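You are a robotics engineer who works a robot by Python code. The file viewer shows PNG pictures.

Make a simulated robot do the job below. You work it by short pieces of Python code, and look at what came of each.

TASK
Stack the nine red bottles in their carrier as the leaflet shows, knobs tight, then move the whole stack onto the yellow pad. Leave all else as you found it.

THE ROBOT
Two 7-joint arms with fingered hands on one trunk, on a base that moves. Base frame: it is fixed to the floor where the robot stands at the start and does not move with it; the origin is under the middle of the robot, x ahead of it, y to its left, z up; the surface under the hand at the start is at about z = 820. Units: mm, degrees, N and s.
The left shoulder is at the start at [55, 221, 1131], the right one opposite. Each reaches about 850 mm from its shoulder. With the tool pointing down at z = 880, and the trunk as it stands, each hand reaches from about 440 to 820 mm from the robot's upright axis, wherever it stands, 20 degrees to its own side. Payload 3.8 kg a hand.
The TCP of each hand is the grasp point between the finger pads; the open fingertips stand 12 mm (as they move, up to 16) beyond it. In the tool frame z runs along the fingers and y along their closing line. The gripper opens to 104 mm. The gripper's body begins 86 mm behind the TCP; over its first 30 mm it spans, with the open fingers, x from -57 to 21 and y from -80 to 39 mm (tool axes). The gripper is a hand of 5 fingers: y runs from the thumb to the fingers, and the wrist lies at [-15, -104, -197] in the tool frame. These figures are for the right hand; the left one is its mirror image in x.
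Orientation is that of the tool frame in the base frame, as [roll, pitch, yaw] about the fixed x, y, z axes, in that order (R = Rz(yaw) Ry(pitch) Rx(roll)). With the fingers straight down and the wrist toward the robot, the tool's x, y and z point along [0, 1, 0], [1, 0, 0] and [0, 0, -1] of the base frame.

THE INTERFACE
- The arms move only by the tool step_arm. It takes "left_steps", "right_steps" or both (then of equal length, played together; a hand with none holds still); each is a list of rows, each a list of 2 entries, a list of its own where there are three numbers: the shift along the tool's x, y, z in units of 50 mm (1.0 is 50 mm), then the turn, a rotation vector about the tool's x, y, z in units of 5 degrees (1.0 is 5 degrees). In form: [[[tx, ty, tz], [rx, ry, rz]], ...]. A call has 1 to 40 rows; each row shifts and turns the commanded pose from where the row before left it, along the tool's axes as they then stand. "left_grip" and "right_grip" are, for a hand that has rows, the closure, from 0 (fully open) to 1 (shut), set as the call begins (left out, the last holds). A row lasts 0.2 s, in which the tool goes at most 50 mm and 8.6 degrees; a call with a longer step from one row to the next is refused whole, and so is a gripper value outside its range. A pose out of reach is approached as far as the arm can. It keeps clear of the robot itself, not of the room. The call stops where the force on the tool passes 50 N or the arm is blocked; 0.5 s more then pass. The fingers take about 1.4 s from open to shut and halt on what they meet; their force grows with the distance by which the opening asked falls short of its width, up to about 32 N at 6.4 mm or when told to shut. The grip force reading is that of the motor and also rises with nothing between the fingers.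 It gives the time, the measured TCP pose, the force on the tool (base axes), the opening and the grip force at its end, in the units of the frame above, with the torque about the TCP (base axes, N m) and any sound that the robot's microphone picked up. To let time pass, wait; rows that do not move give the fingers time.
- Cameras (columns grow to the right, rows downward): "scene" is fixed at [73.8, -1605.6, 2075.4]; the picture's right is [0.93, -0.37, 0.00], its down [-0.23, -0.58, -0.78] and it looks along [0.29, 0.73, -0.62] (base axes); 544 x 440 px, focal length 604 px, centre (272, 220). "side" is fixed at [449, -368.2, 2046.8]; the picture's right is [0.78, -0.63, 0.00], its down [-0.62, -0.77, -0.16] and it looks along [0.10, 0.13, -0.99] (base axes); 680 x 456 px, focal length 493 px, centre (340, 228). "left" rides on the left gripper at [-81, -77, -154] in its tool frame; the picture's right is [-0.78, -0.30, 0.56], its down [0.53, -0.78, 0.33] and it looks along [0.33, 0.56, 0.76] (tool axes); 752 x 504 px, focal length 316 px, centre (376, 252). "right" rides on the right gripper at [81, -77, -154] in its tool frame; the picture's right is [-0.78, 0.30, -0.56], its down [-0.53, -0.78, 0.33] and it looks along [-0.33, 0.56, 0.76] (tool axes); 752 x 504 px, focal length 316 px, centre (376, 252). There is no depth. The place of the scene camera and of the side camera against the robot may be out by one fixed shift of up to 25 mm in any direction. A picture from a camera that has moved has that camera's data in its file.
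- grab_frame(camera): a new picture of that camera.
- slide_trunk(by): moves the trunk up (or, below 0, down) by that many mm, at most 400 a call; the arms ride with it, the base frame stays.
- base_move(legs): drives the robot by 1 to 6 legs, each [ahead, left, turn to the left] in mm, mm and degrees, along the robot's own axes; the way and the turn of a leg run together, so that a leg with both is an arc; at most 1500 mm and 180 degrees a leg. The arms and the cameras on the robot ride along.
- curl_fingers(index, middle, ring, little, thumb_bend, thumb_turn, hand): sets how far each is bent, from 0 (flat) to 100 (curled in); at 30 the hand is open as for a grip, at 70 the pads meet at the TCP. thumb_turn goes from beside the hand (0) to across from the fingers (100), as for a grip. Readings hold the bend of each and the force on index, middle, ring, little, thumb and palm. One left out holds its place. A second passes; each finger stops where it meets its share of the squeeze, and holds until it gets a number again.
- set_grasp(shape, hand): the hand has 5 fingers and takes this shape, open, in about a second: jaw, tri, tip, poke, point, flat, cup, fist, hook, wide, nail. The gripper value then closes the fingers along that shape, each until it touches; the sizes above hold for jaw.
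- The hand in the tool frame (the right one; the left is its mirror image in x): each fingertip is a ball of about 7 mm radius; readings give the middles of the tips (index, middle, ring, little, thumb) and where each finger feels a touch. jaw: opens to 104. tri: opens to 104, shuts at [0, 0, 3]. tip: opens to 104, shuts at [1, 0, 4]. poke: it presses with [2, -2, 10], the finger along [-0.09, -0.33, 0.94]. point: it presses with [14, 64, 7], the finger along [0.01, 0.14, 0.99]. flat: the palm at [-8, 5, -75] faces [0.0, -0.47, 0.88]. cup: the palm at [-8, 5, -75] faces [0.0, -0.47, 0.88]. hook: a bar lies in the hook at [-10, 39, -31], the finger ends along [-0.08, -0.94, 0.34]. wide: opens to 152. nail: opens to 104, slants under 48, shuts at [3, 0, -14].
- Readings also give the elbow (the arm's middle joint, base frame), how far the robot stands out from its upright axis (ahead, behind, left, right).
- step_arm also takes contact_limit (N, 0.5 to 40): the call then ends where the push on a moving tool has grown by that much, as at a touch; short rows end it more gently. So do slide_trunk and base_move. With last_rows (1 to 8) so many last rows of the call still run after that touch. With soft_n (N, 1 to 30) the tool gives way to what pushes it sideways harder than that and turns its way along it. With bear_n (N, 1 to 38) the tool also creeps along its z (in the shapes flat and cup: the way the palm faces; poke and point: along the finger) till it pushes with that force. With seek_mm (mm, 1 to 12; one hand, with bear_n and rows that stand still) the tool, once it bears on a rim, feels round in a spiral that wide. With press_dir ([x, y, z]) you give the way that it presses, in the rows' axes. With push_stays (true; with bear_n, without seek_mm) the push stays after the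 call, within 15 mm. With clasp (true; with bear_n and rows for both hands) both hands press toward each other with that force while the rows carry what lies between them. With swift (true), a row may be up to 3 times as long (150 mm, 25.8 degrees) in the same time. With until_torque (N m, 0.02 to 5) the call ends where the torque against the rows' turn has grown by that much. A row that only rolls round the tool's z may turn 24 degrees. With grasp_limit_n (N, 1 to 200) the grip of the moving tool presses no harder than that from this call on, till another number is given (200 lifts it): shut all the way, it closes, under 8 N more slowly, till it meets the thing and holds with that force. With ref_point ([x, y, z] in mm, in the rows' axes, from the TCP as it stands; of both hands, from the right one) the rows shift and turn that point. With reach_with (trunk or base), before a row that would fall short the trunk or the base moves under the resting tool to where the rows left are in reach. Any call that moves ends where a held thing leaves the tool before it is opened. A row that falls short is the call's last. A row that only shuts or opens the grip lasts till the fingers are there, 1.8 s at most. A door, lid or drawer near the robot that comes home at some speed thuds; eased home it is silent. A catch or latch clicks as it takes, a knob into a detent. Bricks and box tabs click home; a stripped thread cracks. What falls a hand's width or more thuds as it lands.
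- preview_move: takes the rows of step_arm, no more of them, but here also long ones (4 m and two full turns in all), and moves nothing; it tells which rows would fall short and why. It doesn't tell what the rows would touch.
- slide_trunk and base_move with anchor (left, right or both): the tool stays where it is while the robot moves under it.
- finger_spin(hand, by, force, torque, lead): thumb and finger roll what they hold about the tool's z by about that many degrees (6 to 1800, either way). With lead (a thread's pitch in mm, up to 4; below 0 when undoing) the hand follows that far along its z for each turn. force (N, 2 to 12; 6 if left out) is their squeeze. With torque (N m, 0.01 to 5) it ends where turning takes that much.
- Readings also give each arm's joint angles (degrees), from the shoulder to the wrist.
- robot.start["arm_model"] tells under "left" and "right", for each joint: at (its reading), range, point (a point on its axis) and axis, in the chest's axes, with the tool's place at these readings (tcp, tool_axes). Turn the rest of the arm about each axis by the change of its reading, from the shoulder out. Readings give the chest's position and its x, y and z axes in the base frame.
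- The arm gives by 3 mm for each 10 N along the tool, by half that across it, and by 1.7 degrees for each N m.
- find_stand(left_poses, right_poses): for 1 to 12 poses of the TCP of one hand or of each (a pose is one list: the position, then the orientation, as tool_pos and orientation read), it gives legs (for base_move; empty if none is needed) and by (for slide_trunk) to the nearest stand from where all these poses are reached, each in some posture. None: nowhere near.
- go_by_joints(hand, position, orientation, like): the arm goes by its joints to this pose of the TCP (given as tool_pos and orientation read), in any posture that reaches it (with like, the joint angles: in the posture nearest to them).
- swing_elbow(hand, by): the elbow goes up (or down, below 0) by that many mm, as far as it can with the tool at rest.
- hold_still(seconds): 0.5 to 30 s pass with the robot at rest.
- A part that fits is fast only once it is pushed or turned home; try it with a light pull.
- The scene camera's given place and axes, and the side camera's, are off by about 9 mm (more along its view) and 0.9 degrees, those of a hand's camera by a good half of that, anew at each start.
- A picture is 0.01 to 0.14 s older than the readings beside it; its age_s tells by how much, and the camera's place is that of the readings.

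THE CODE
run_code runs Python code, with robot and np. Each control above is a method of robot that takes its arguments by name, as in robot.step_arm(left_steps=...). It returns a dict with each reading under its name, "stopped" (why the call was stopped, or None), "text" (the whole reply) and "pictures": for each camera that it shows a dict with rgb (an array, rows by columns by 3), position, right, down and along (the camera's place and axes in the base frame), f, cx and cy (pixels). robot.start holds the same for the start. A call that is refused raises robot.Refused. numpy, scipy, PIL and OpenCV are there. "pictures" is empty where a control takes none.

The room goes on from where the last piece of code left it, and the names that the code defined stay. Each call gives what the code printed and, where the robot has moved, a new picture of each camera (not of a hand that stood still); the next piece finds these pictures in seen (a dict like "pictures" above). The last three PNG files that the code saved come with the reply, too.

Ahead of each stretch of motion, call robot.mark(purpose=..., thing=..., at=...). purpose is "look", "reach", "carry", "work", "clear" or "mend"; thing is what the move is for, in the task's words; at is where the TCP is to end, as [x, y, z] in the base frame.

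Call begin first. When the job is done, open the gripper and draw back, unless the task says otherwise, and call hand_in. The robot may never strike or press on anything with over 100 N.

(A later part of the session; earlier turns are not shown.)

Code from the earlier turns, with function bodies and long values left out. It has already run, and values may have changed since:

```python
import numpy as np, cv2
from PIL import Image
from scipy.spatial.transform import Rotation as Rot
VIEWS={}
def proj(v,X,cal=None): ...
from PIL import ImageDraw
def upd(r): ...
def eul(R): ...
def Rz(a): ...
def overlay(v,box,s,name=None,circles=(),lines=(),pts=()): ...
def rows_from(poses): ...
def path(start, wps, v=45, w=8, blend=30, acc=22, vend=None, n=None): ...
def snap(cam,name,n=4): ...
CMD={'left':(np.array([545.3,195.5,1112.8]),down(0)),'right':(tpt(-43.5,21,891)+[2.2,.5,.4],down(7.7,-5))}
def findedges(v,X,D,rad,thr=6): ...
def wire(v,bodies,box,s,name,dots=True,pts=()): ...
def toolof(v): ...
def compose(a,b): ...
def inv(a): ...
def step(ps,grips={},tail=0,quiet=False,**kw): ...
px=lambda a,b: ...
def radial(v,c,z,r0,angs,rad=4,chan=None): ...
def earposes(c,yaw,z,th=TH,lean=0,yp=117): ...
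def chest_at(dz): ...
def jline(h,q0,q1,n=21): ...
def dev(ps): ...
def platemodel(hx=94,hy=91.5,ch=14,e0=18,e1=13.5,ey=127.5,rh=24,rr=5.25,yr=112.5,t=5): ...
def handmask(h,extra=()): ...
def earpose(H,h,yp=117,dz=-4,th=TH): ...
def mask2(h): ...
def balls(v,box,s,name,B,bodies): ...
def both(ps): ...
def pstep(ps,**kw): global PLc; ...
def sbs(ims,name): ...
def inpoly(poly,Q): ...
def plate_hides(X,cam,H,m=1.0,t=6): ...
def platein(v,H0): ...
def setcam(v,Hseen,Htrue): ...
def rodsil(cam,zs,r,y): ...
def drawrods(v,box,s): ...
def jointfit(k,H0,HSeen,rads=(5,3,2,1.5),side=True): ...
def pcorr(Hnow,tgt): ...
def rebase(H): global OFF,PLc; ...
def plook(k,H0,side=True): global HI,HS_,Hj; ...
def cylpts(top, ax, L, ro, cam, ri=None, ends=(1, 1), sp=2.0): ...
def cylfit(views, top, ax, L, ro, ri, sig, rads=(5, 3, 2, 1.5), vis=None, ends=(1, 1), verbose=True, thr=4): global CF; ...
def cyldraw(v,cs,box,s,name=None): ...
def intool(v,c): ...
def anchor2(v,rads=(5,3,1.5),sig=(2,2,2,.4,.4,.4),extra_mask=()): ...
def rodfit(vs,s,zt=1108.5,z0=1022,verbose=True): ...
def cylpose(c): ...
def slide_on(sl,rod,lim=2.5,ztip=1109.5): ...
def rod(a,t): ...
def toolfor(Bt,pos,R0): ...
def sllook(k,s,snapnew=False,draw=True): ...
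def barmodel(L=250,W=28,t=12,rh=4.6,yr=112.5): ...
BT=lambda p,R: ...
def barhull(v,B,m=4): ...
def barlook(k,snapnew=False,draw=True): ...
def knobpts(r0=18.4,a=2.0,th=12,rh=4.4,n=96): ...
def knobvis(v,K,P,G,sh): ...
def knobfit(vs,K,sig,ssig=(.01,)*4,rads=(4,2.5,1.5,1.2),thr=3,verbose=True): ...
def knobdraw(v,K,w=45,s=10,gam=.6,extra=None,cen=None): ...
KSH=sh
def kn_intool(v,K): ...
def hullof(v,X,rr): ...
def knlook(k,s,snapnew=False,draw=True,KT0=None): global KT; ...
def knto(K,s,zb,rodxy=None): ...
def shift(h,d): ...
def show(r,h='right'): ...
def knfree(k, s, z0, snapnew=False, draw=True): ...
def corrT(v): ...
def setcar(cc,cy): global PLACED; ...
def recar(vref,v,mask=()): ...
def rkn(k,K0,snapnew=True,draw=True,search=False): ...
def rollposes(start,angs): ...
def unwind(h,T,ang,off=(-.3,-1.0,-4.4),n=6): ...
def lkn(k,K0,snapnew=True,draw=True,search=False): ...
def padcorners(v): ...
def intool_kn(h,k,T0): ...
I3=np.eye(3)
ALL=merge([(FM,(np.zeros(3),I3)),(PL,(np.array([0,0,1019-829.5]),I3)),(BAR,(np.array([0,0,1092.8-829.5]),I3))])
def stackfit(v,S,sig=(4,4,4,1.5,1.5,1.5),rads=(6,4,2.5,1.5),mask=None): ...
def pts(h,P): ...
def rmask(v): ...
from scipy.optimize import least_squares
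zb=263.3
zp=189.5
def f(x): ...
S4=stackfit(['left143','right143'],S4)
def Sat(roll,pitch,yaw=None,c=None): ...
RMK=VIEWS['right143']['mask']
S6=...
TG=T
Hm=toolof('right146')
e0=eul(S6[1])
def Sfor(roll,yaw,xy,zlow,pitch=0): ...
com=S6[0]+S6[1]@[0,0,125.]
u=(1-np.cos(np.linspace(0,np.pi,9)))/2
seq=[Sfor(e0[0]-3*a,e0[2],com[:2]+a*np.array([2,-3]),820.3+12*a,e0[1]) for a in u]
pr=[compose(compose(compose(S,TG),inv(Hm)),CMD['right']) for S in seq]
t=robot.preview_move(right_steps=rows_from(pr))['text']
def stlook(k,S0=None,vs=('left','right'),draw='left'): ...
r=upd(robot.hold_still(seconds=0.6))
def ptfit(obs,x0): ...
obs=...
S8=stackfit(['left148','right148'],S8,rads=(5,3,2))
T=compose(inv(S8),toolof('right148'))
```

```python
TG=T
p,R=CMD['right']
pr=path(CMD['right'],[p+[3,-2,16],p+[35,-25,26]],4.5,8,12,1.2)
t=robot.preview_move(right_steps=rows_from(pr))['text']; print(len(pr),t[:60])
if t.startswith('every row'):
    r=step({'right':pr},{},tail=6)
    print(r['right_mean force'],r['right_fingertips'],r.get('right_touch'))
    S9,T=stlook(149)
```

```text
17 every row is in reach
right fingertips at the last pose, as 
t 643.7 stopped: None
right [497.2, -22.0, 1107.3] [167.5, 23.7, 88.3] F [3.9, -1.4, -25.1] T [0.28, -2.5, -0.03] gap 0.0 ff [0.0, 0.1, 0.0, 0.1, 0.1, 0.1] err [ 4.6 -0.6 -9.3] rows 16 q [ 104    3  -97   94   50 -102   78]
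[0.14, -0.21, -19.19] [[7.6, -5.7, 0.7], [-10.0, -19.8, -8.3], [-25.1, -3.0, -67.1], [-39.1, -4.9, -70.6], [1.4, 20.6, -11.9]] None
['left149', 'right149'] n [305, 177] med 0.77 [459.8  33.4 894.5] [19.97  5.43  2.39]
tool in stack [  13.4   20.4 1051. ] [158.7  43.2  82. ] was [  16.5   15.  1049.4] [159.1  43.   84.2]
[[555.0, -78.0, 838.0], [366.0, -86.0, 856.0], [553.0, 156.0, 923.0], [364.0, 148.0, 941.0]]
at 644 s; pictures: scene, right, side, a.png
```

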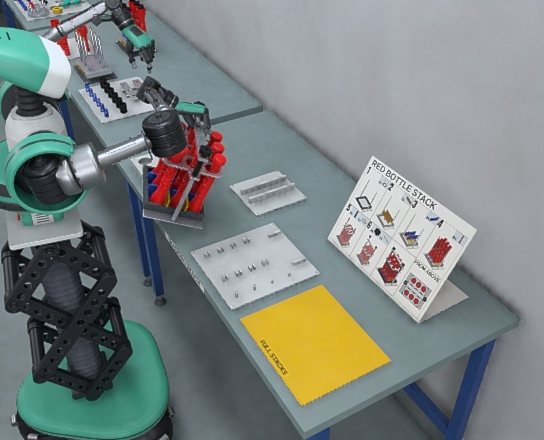

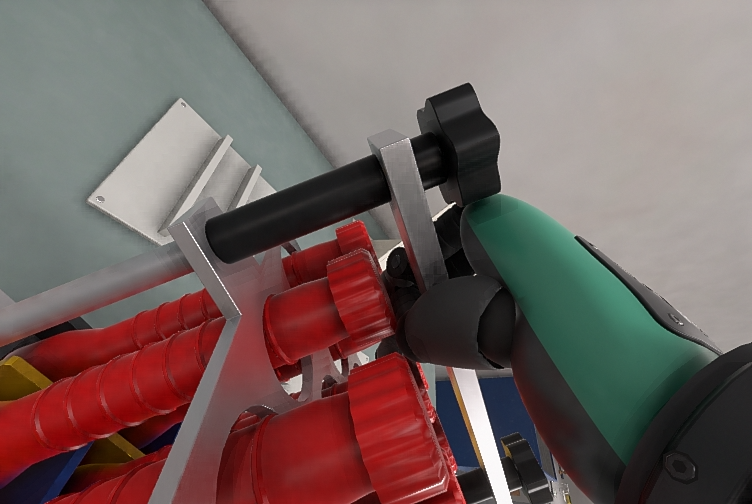

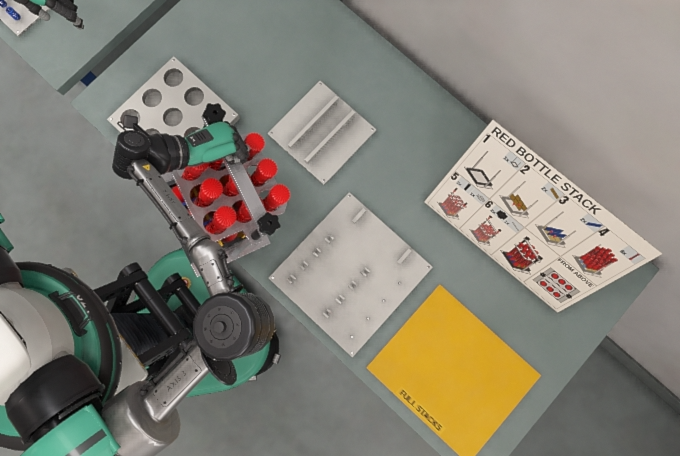

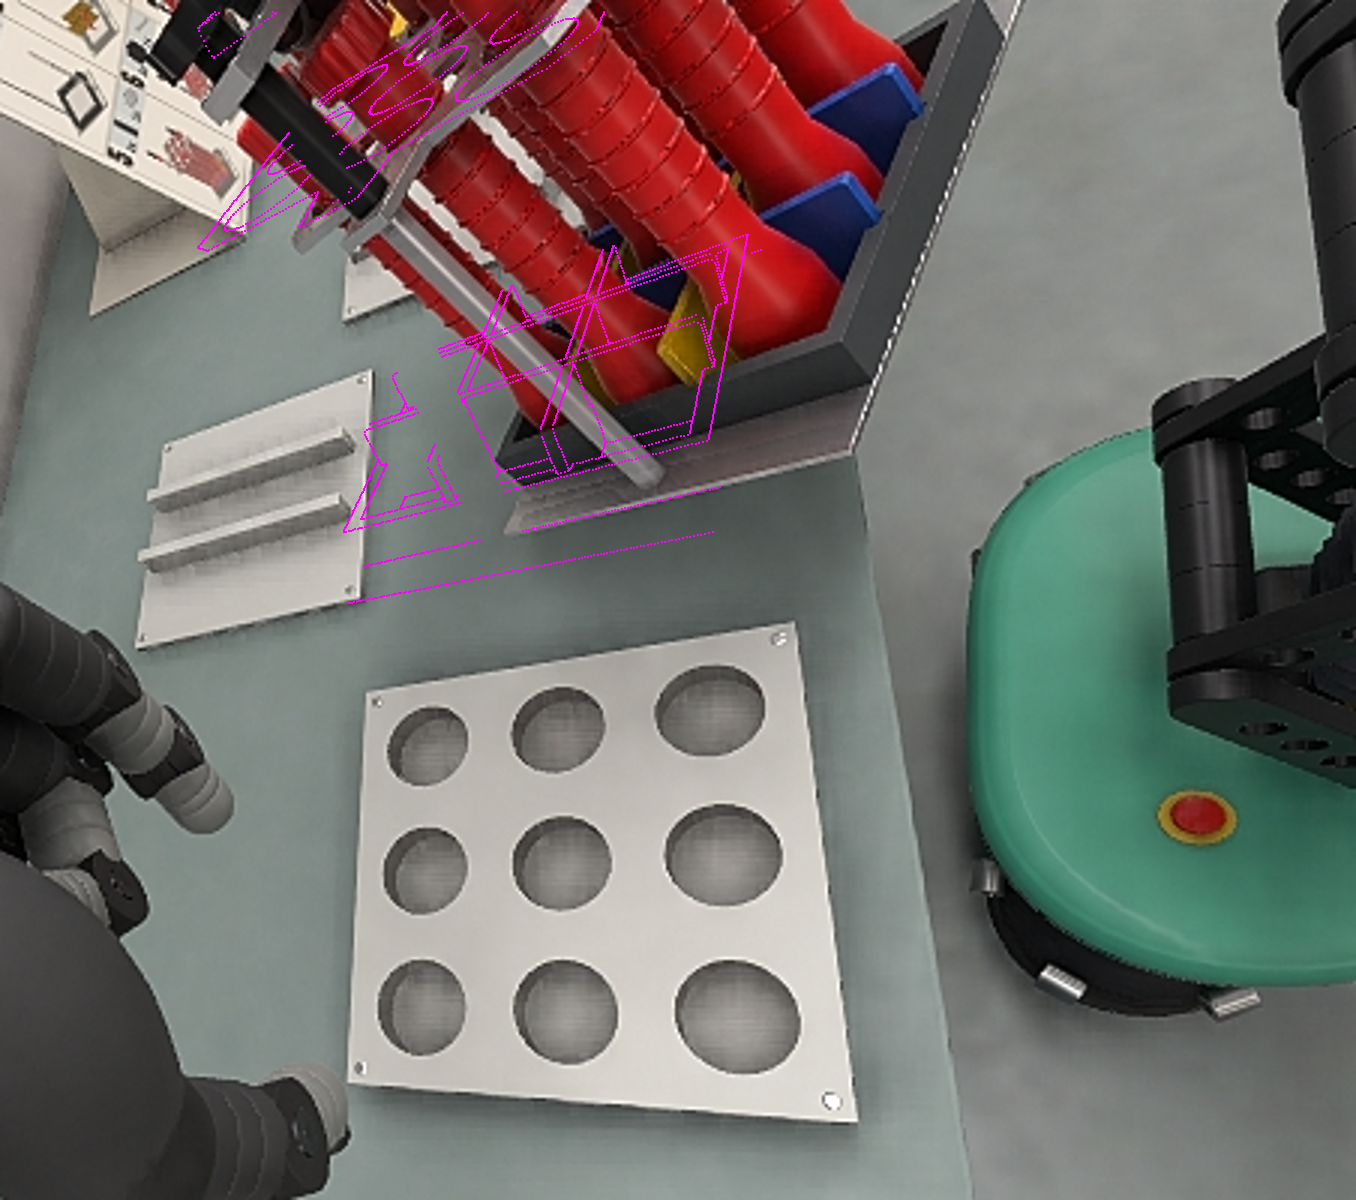

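```python
ims=[]
for i in range(8):
    g=robot.grab_frame(camera='scene'); pic=g['pictures']['scene']; im=Image.fromarray(pic['rgb']).crop((125,85,255,255)).resize((390,510),Image.BICUBIC)
    ImageDraw.Draw(im).text((5,5),str(g.get('clock')),fill=(255,255,0)); ims.append(im)
    print(g.get('clock'),g.get('right_ft_force'),g.get('right_torque'),g.get('right_bend'))
o=Image.new('RGB',(1560,1020))
for i,im in enumerate(ims): o.paste(im,(390*(i%4),510*(i//4)))
o.save('a.png')
```

```text
None None None None
None None None None
None None None None
None None None None
None None None None
None None None None
None None None None
None None None None
at 648 s; pictures: a.png
```

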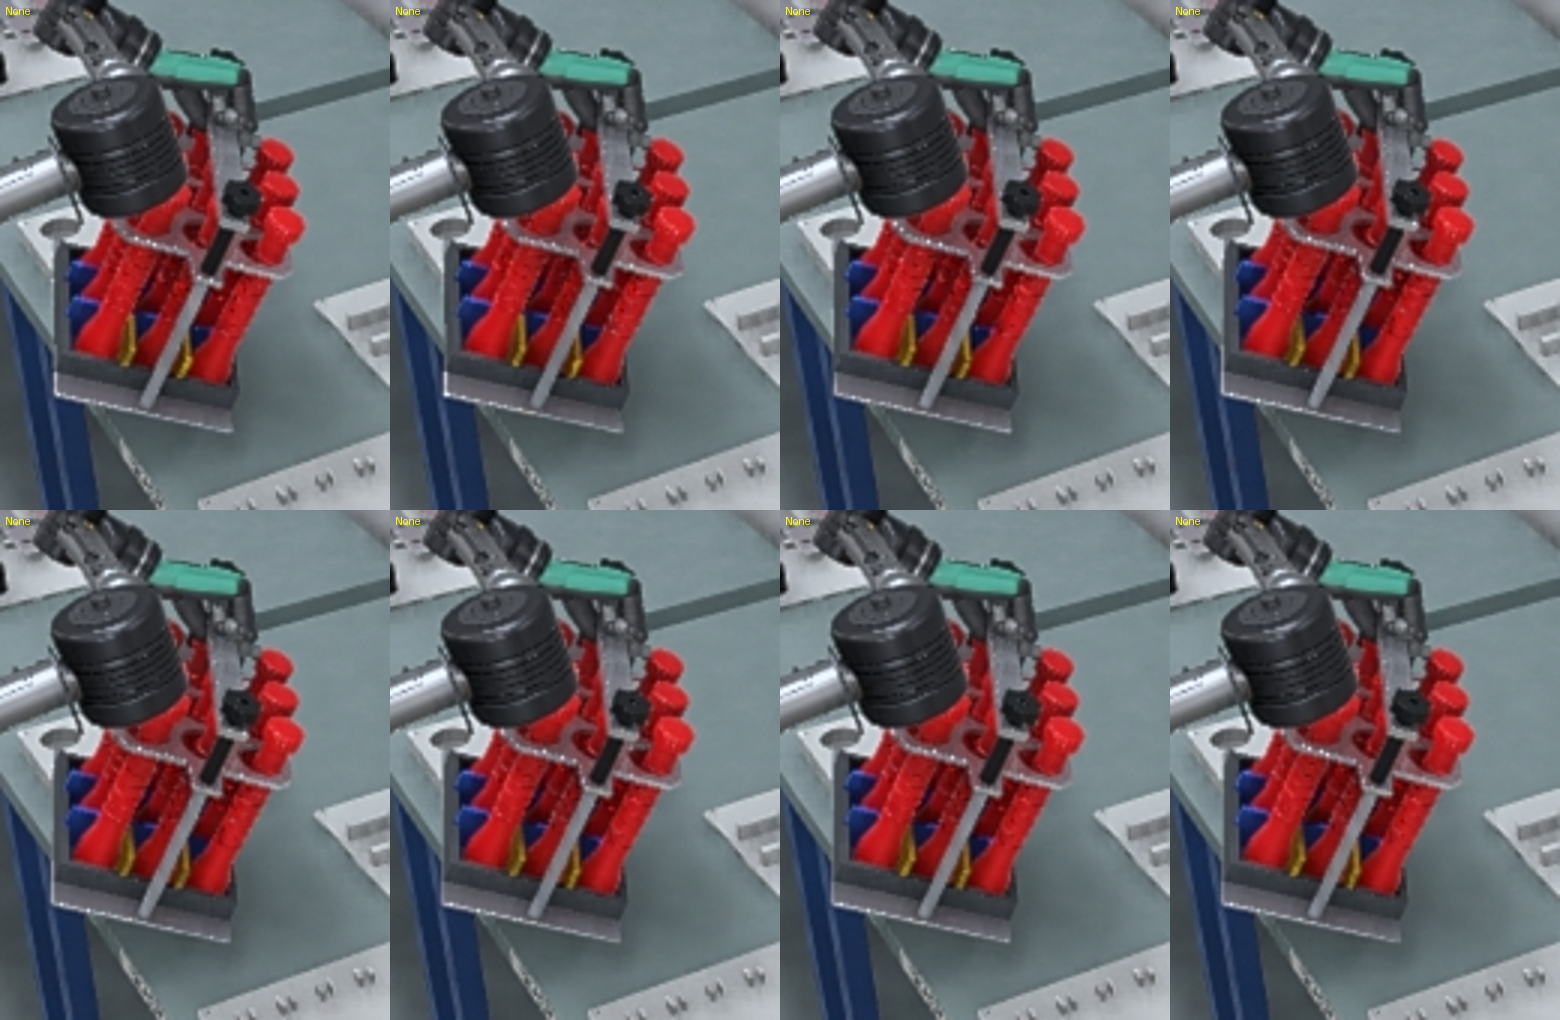

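```python
r=upd(robot.hold_still(seconds=0.5)); show(r)
for c in('right','left','scene'): snap(c,c+'150',1)
overlay('scene150',(120,70,300,270),5,'a.png')
overlay('left150',(300,0,752,400),3,'b.png')
Image.fromarray(VIEWS['right150']['rgb']).resize((1504,1008),Image.BICUBIC).save('c.png')
```

```text
clock: 651.3
right_tool_pos: [497.8, -23.0, 1106.6]
right_orientation: [168.5, 23.9, 88.6]
right_ft_force: [2.1, -1.0, -25.9]
right_mean force: [0.98, 0.06, -19.87]
right_torque: [0.15, -1.5, -0.01]
right_finger_gap: 0.0
right_finger_force: 32.4
right_shape: tri
right_bend: [74.0, 79.0, 100.0, 100.0, 87.0, 100.0]
right_finger forces: [0.0, 0.1, 0.1, 0.1, 0.0, 0.0]
right_fingertips: [[7.6, -5.7, 0.7], [-9.9, -17.7, -7.8], [-24.5, -3.1, -66.6], [-39.1, -4.9, -70.6], [1.4, 22.1, -13.1]]
right_joint angles: [103.7, 2.9, -96.6, 94.1, 51.0, -102.3, 77.8]
right_elbow: [323.1, -290.4, 1302.9]
at 652 s; pictures: scene, side, a.png, b.png, c.png
```

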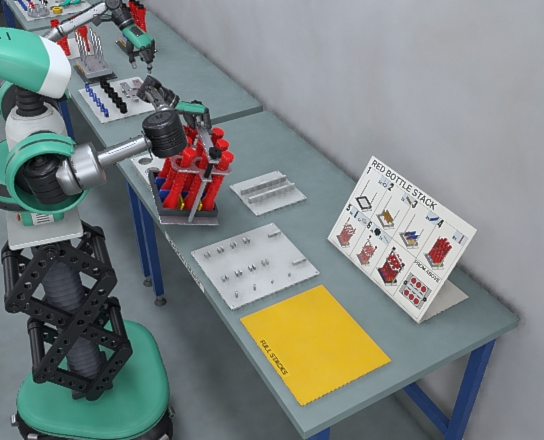

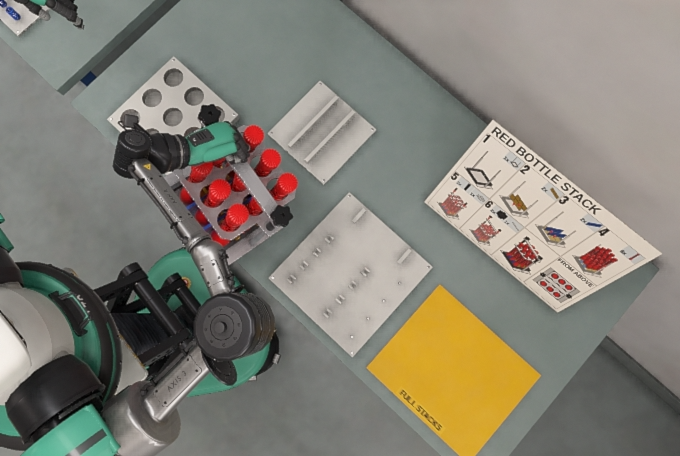

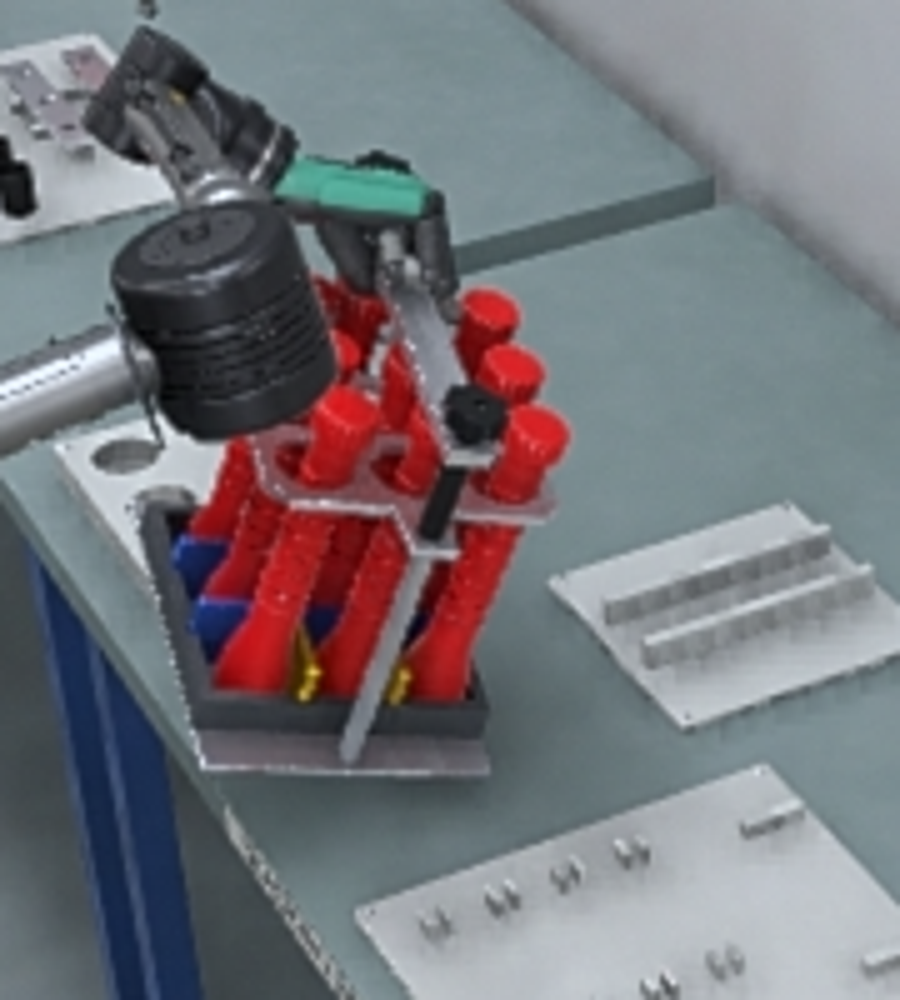

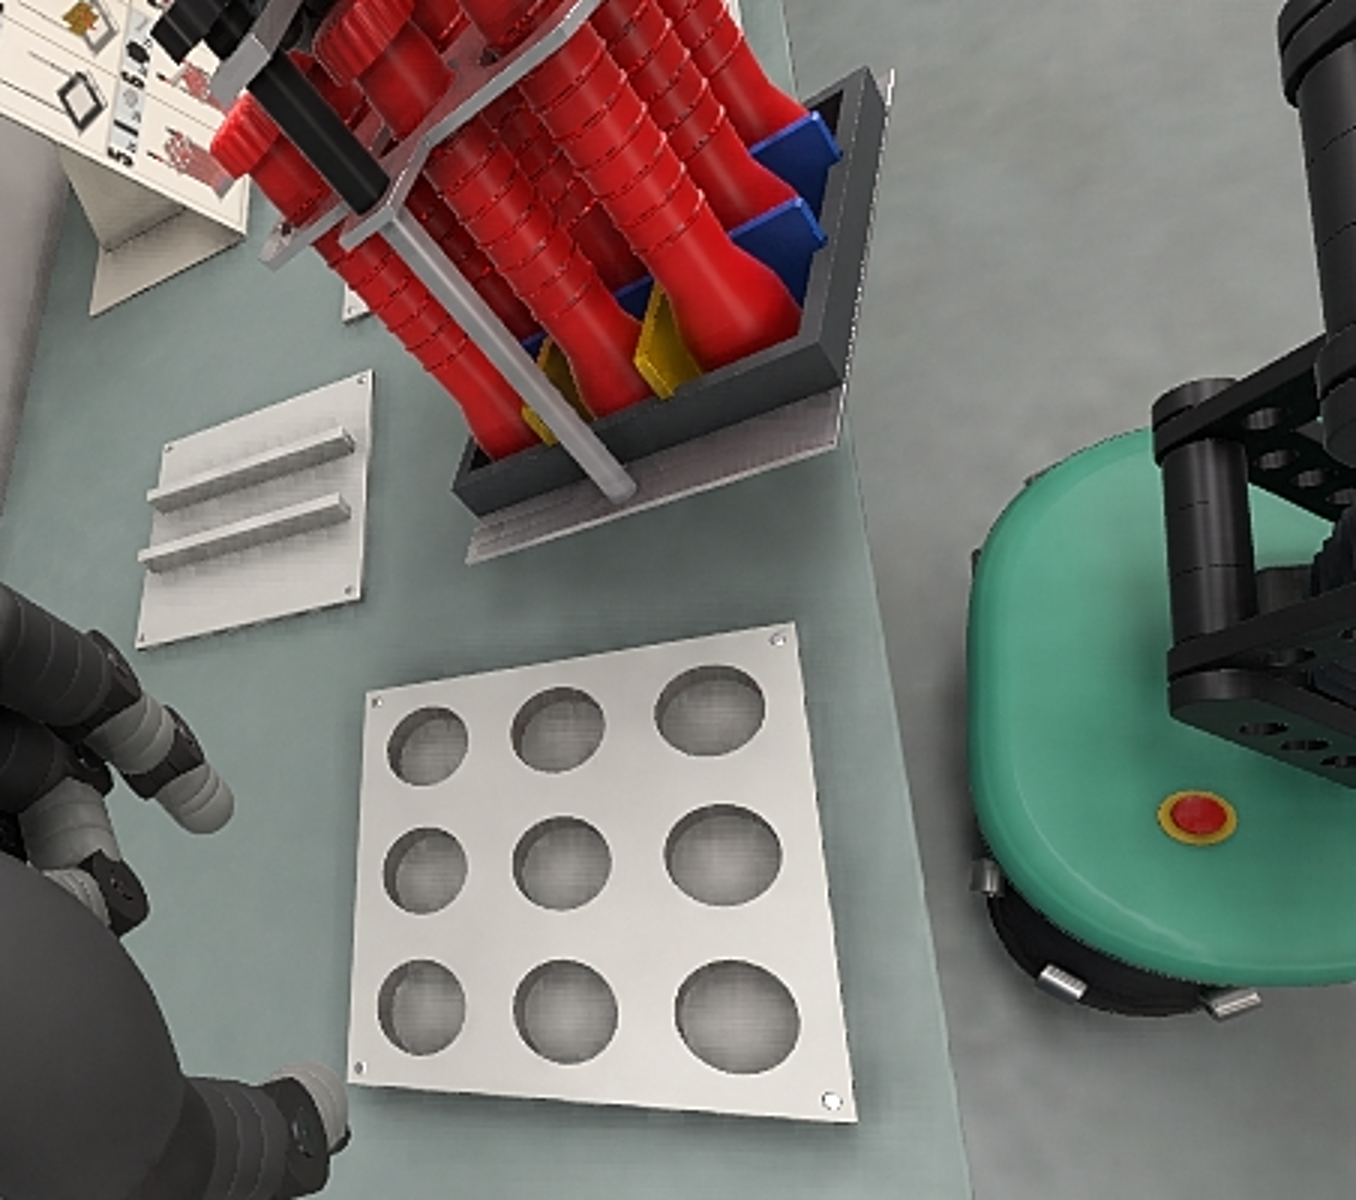

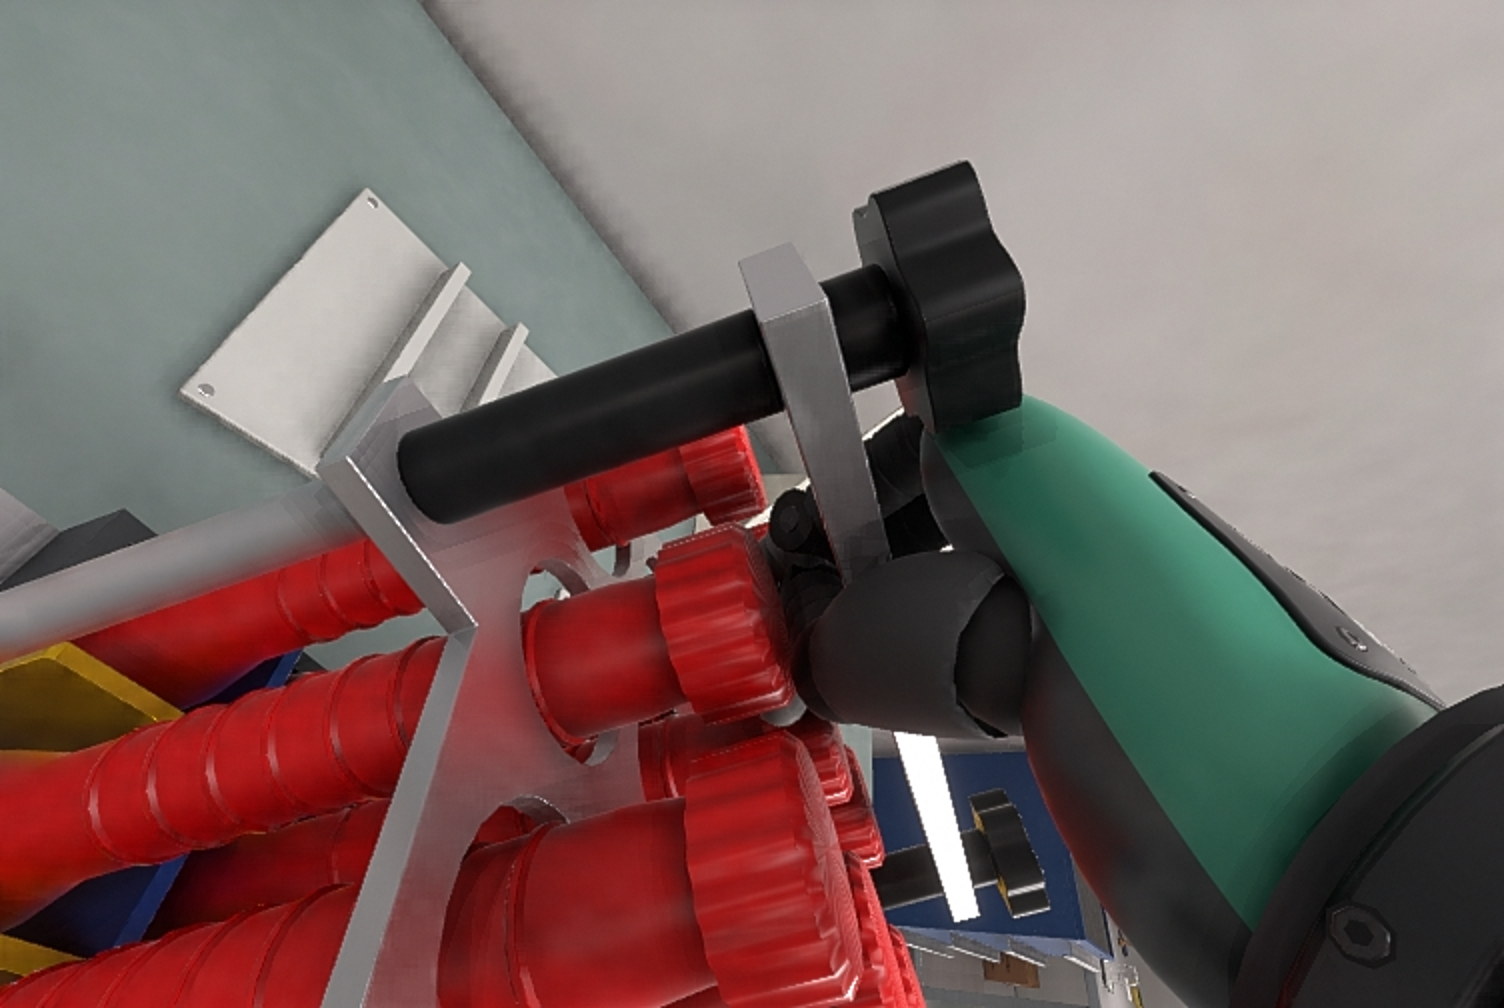

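```python
obs=[('right150',(757/2,319/2),(-13.8,126.5,zb-10)),('right150',(828/2,301/2),(-13.8,126.5,zb)),('right150',(350/2,457/2),(-14,128,zp)),('right150',(476/2,627/2),(-18,92,zp)),
 ('left150',(300+836/3,442/3),(-95,124.5,0)),('left150',(300+467/3,559/3),(95,124.5,0)),('left150',(300+892/3,70/3),(-95,-124.5,0)),('scene150',(120+203/5,70+768/5),(-95,-124.5,0)),('scene150',(120+490/5,70+772/5),(95,-124.5,0))]
S10=ptfit(obs,[420,30,900,15,18,0])
T=compose(inv(S10),toolof('right150')); print('tool in stack',(T[0]+[0,0,829.5]).round(1),np.round(eul(T[1]),1))
print([(S10[0]+S10[1]@[a*95,b*124.5,-5.5]).round(0).tolist() for b in(-1,1) for a in(1,-1)], 'com',(S10[0]+S10[1]@[0,0,125]).round(0),'bar',(S10[0]+S10[1]@[0,0,258]).round(0))
Bt=compose(inv(toolof('right150')),compose(S10,(np.array([0,0,zb-5]),I3))); print('bar in tool at y=0,20,40,60',[(Bt[0]+Bt[1]@[0,y,0]).round(0).tolist() for y in(0,20,40,60)]); print(Bt[1].round(2))
```

```text
[402.9  -7.  902.8  10.1  18.3  -0.3] 3.3
tool in stack [  23.9   24.  1052.1] [146.9  32.3  80.4]
[[484.0, -129.0, 847.0], [303.0, -128.0, 907.0], [499.0, 116.0, 889.0], [319.0, 117.0, 948.0]] com [ 441.  -29. 1020.] bar [ 482.  -53. 1144.]
bar in tool at y=0,20,40,60 [[-42.0, -8.0, -24.0], [-26.0, -5.0, -34.0], [-9.0, -2.0, -45.0], [8.0, 1.0, -56.0]]
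[[ 0.14  0.83 -0.53]
 [ 0.87  0.15  0.46]
 [ 0.46 -0.53 -0.71]]
at 652 s; pictures: none, as the robot has not moved
```

```python
def views3(k):
    for c in('right','left','scene'): snap(c,f'{c}{k}',1)
    sbs([overlay(f'scene{k}',(120,70,300,270),4),overlay(f'left{k}',(300,0,752,400),2)],'a.png')
    Image.fromarray(VIEWS[f'right{k}']['rgb']).resize((1504,1008),Image.BICUBIC).save('b.png')
r=upd(robot.curl_fingers(thumb_bend=80,hand='right')); show(r)
r=upd(robot.hold_still(seconds=0.8)); print(r['right_mean force'],r['right_torque'],r['right_bend'],r['right_fingertips'],r.get('right_touch'),r['right_finger forces'])
views3(151)
```

```text
clock: 655.9
right_tool_pos: [497.6, -22.4, 1108.6]
right_orientation: [167.3, 23.1, 88.4]
right_ft_force: [-0.1, 2.1, -11.5]
right_mean force: [0.01, -0.29, -18.88]
right_torque: [-0.15, -0.8, -0.21]
right_finger_gap: 0.0
right_finger_force: 4.1
right_shape: fingers
right_bend: [71.0, 79.0, 100.0, 100.0, 78.0, 99.0]
right_finger forces: [6.8, 0.0, 0.0, 0.0, 1.7, 0.1]
right_fingertips: [[11.1, -0.3, 3.6], [-9.7, -19.3, -9.3], [-24.5, -3.1, -66.6], [-37.8, -5.4, -71.1], [3.6, 9.8, -4.9]]
right_touch: [[12.5, 11.6, -25.7], -, -, -, [2.3, -15.8, -45.3]]
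right_joint angles: [103.8, 3.5, -96.6, 95.2, 50.0, -101.9, 78.7]
right_elbow: [323.4, -293.5, 1305.5]
[0.46, 0.08, -18.74] [-1.4, -2.25, -0.27] [71.0, 79.0, 100.0, 100.0, 76.0, 98.0] [[11.2, -1.5, 1.5], [-10.5, -19.3, -10.6], [-24.0, -1.7, -65.6], [-36.2, -4.0, -71.9], [4.0, 7.4, -4.3]] None [0.0, 0.0, 0.0, 0.0, 0.0, 0.1]
at 658 s; pictures: scene, right, side, a.png, b.png
```

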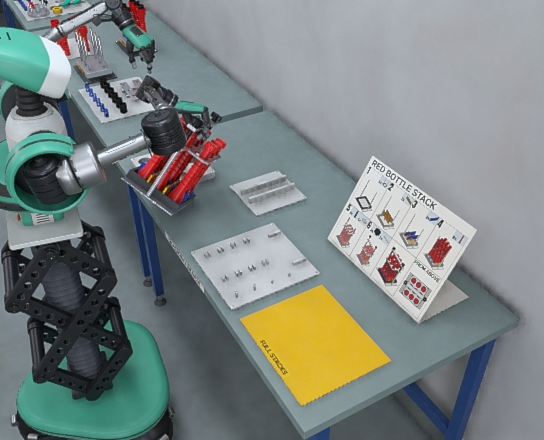

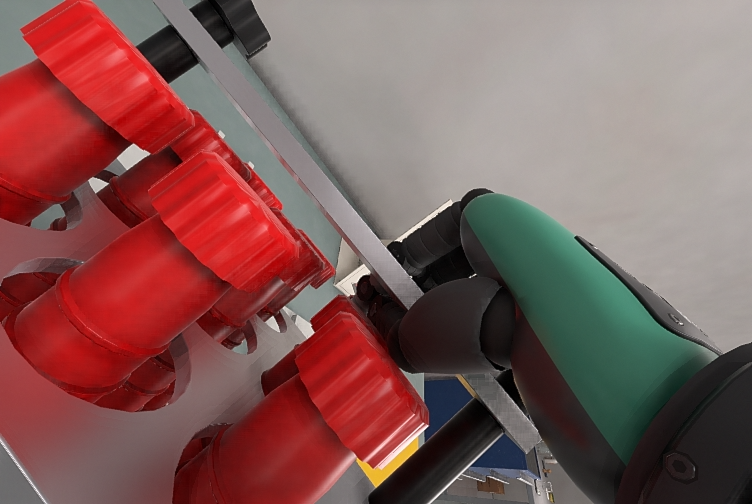

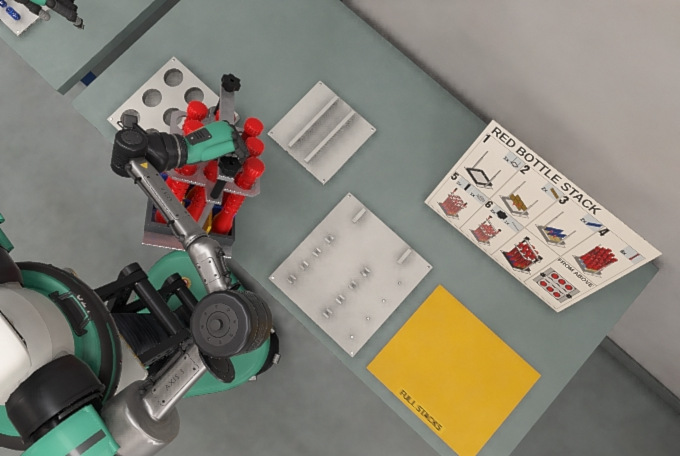

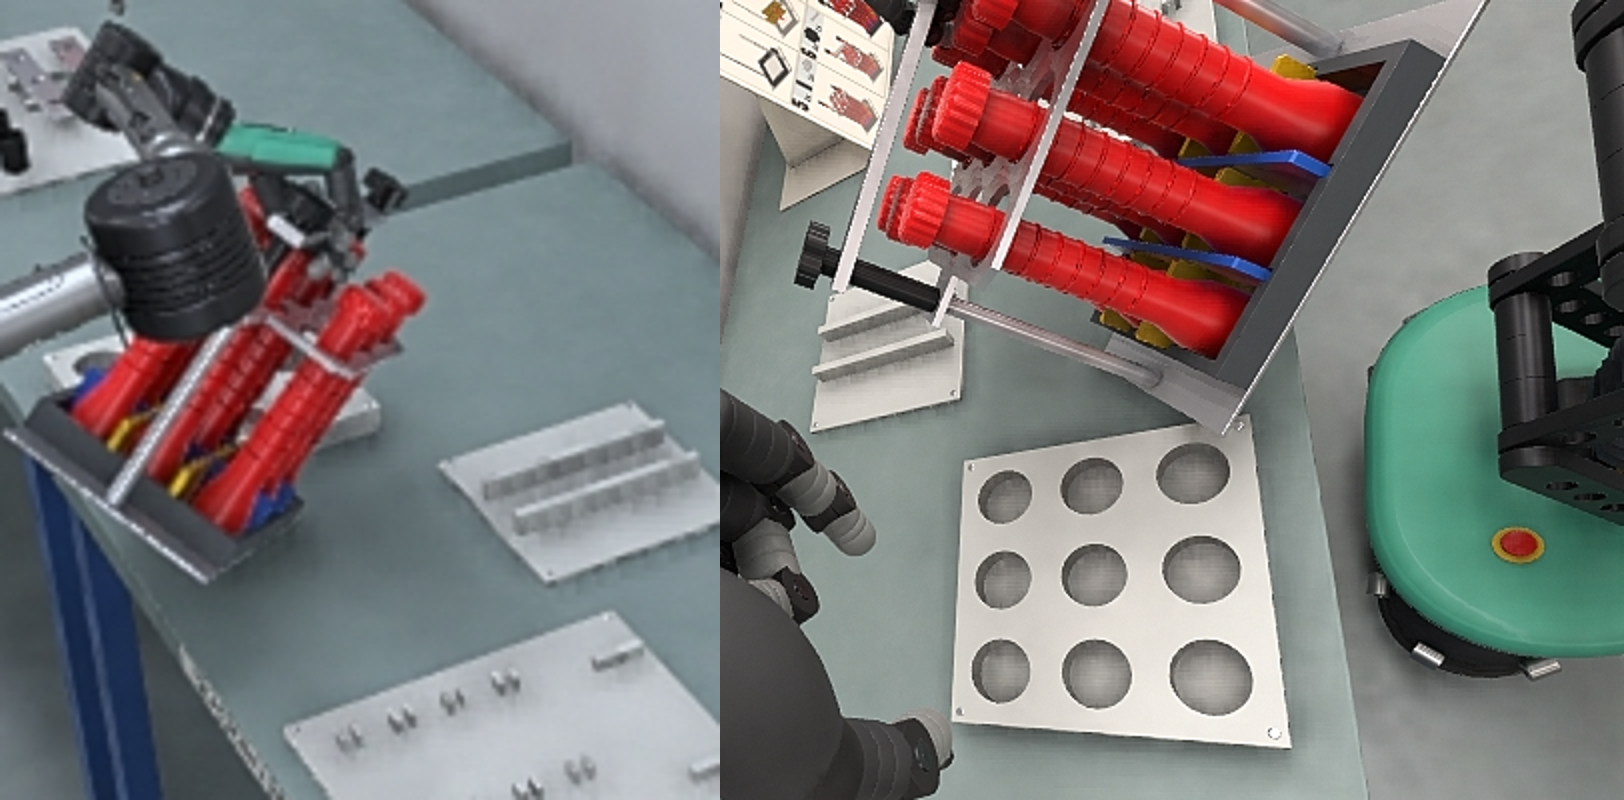

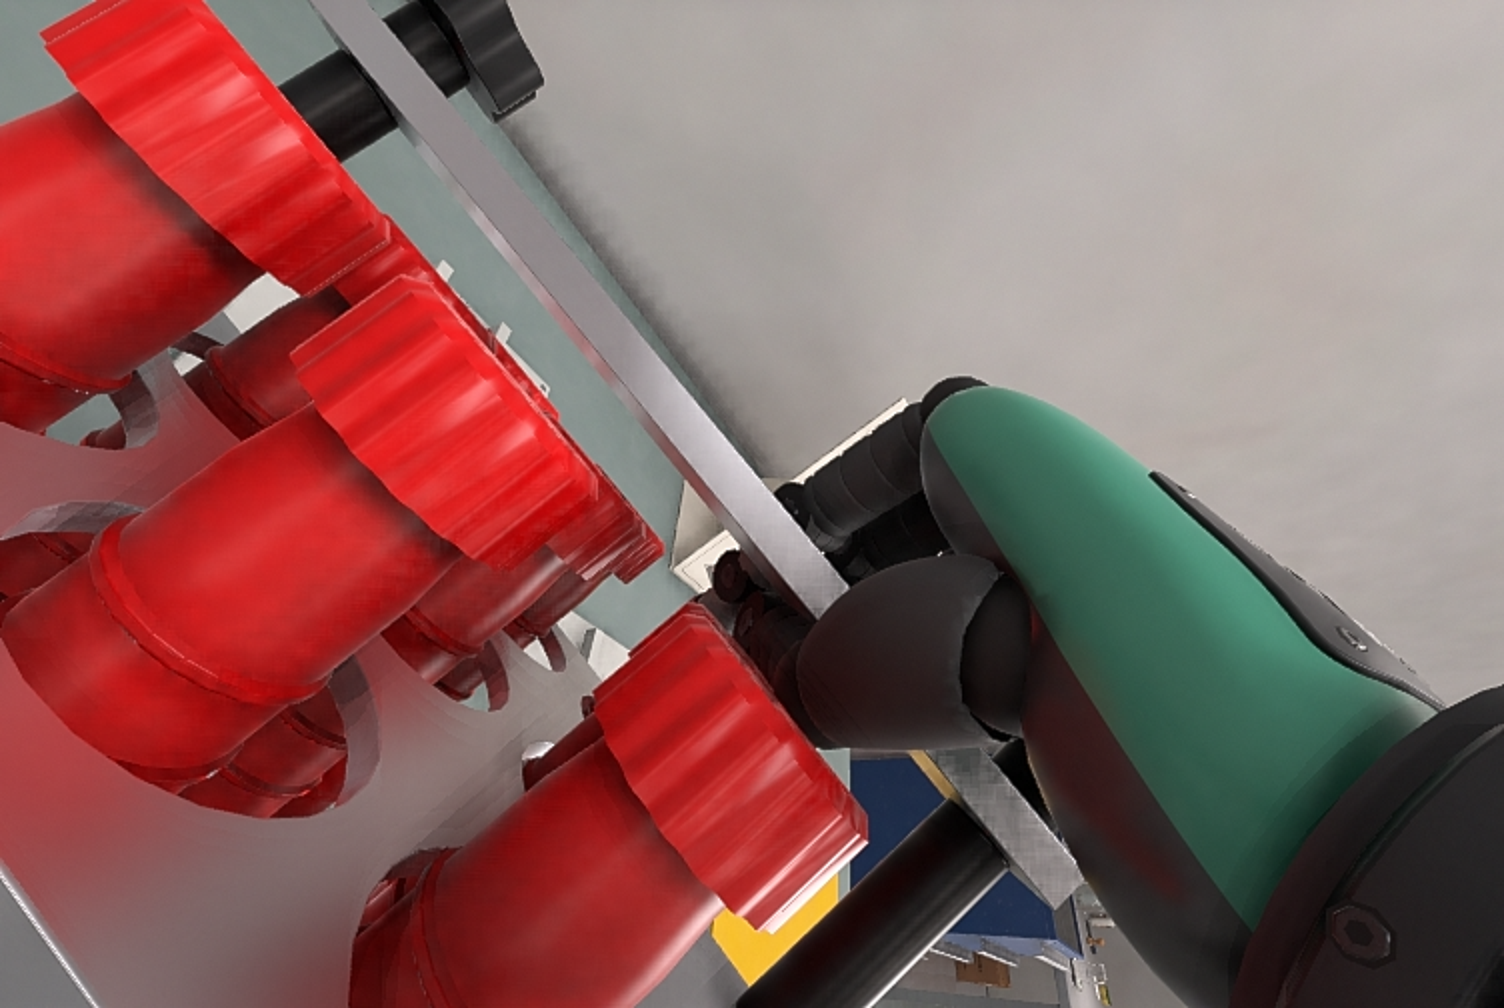

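```python
obs=[('left151',(552.5,216),(-95,124.5,0)),('left151',(492.5,177.5),(95,124.5,0)),('left151',(362.5,145),(-13.8,126.5,zb-10)),('left151',(346,126),(0,112.5,288)),
 ('scene151',(121.3,178),(-95,-124.5,0)),('scene151',(171.8,215.5),(95,-124.5,0)),('scene151',(216.3,117),(0,112.5,288)),('right151',(528.5,453.5),(-13.8,-126.5,zb-10))]
S11=ptfit(obs,[380,30,930,-15,35,-35])
def rep(S,v):
    T=compose(inv(S),toolof(v)); print('tool in stack',(T[0]+[0,0,829.5]).round(1),np.round(eul(T[1]),1),'up axis',S[1][:,2].round(2),'tilt',np.degrees(np.arccos(S[1][2,2])).round(1))
    C=np.array([S[0]+S[1]@[a*95,b*124.5,-5.5] for b in(-1,1) for a in(1,-1)]); print('FR,NR,FL,NL',C.round(0).tolist(), 'com',(S[0]+S[1]@[0,0,125]).round(0)); return C,T
C,T=rep(S11,'right151')
p,R=CMD['right']; dz=max(0,835-C[:,2].min()); dx=float(np.clip(575-C[:,0].max(),0,120)); print(dx,dz)
pr=path(CMD['right'],[p+[dx,0,dz]],12,8,12,4)
t=robot.preview_move(right_steps=rows_from(pr))['text']; print(len(pr),t[:160])
if t.startswith('every row'):
    r=step({'right':pr},{},tail=2); print(r['right_mean force'],r['right_bend'],r['right_fingertips'],r.get('right_touch'))
views3(152)
```

```text
[345.1  30.8 922.4 -29.   28.4 -47.4] 3.5
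tool in stack [  36.1  -46.7 1069.9] [125.3  17.3 112.1] up axis [0.64 0.02 0.77] tilt 39.7
FR,NR,FL,NL [[337.0, -126.0, 926.0], [224.0, -3.0, 1016.0], [459.0, 64.0, 820.0], [346.0, 187.0, 910.0]] com [ 425.   34. 1019.]
116.15942694279357 15.160900403181586
14 every row is in reach
right fingertips at the last pose, as now bent (base frame): [[610.0, -12.0, 1124.0], [589.0, -29.0, 1141.0], [597.0, -17.0, 1200.0], [596
t 663.8 stopped: None
right [615.0, -21.9, 1124.2] [167.1, 25.6, 88.0] F [-0.7, -1.3, -24.1] T [-1.66, -2.39, 0.11] gap 0.0 ff [0.1, 0.1, 0.1, 0.1, 0.0, 0.0] err [ 6.3 -0.5 -7.6] rows 13 q [100  -4 -95  65  45 -89  60]
[-0.29, 0.6, -18.76] [72.0, 80.0, 100.0, 100.0, 76.0, 98.0] [[11.2, -1.5, 1.5], [-10.5, -19.3, -10.6], [-24.1, -1.9, -65.3], [-37.4, -2.7, -71.6], [4.0, 7.4, -4.3]] None
at 664 s; pictures: scene, right, side, a.png, b.png
```

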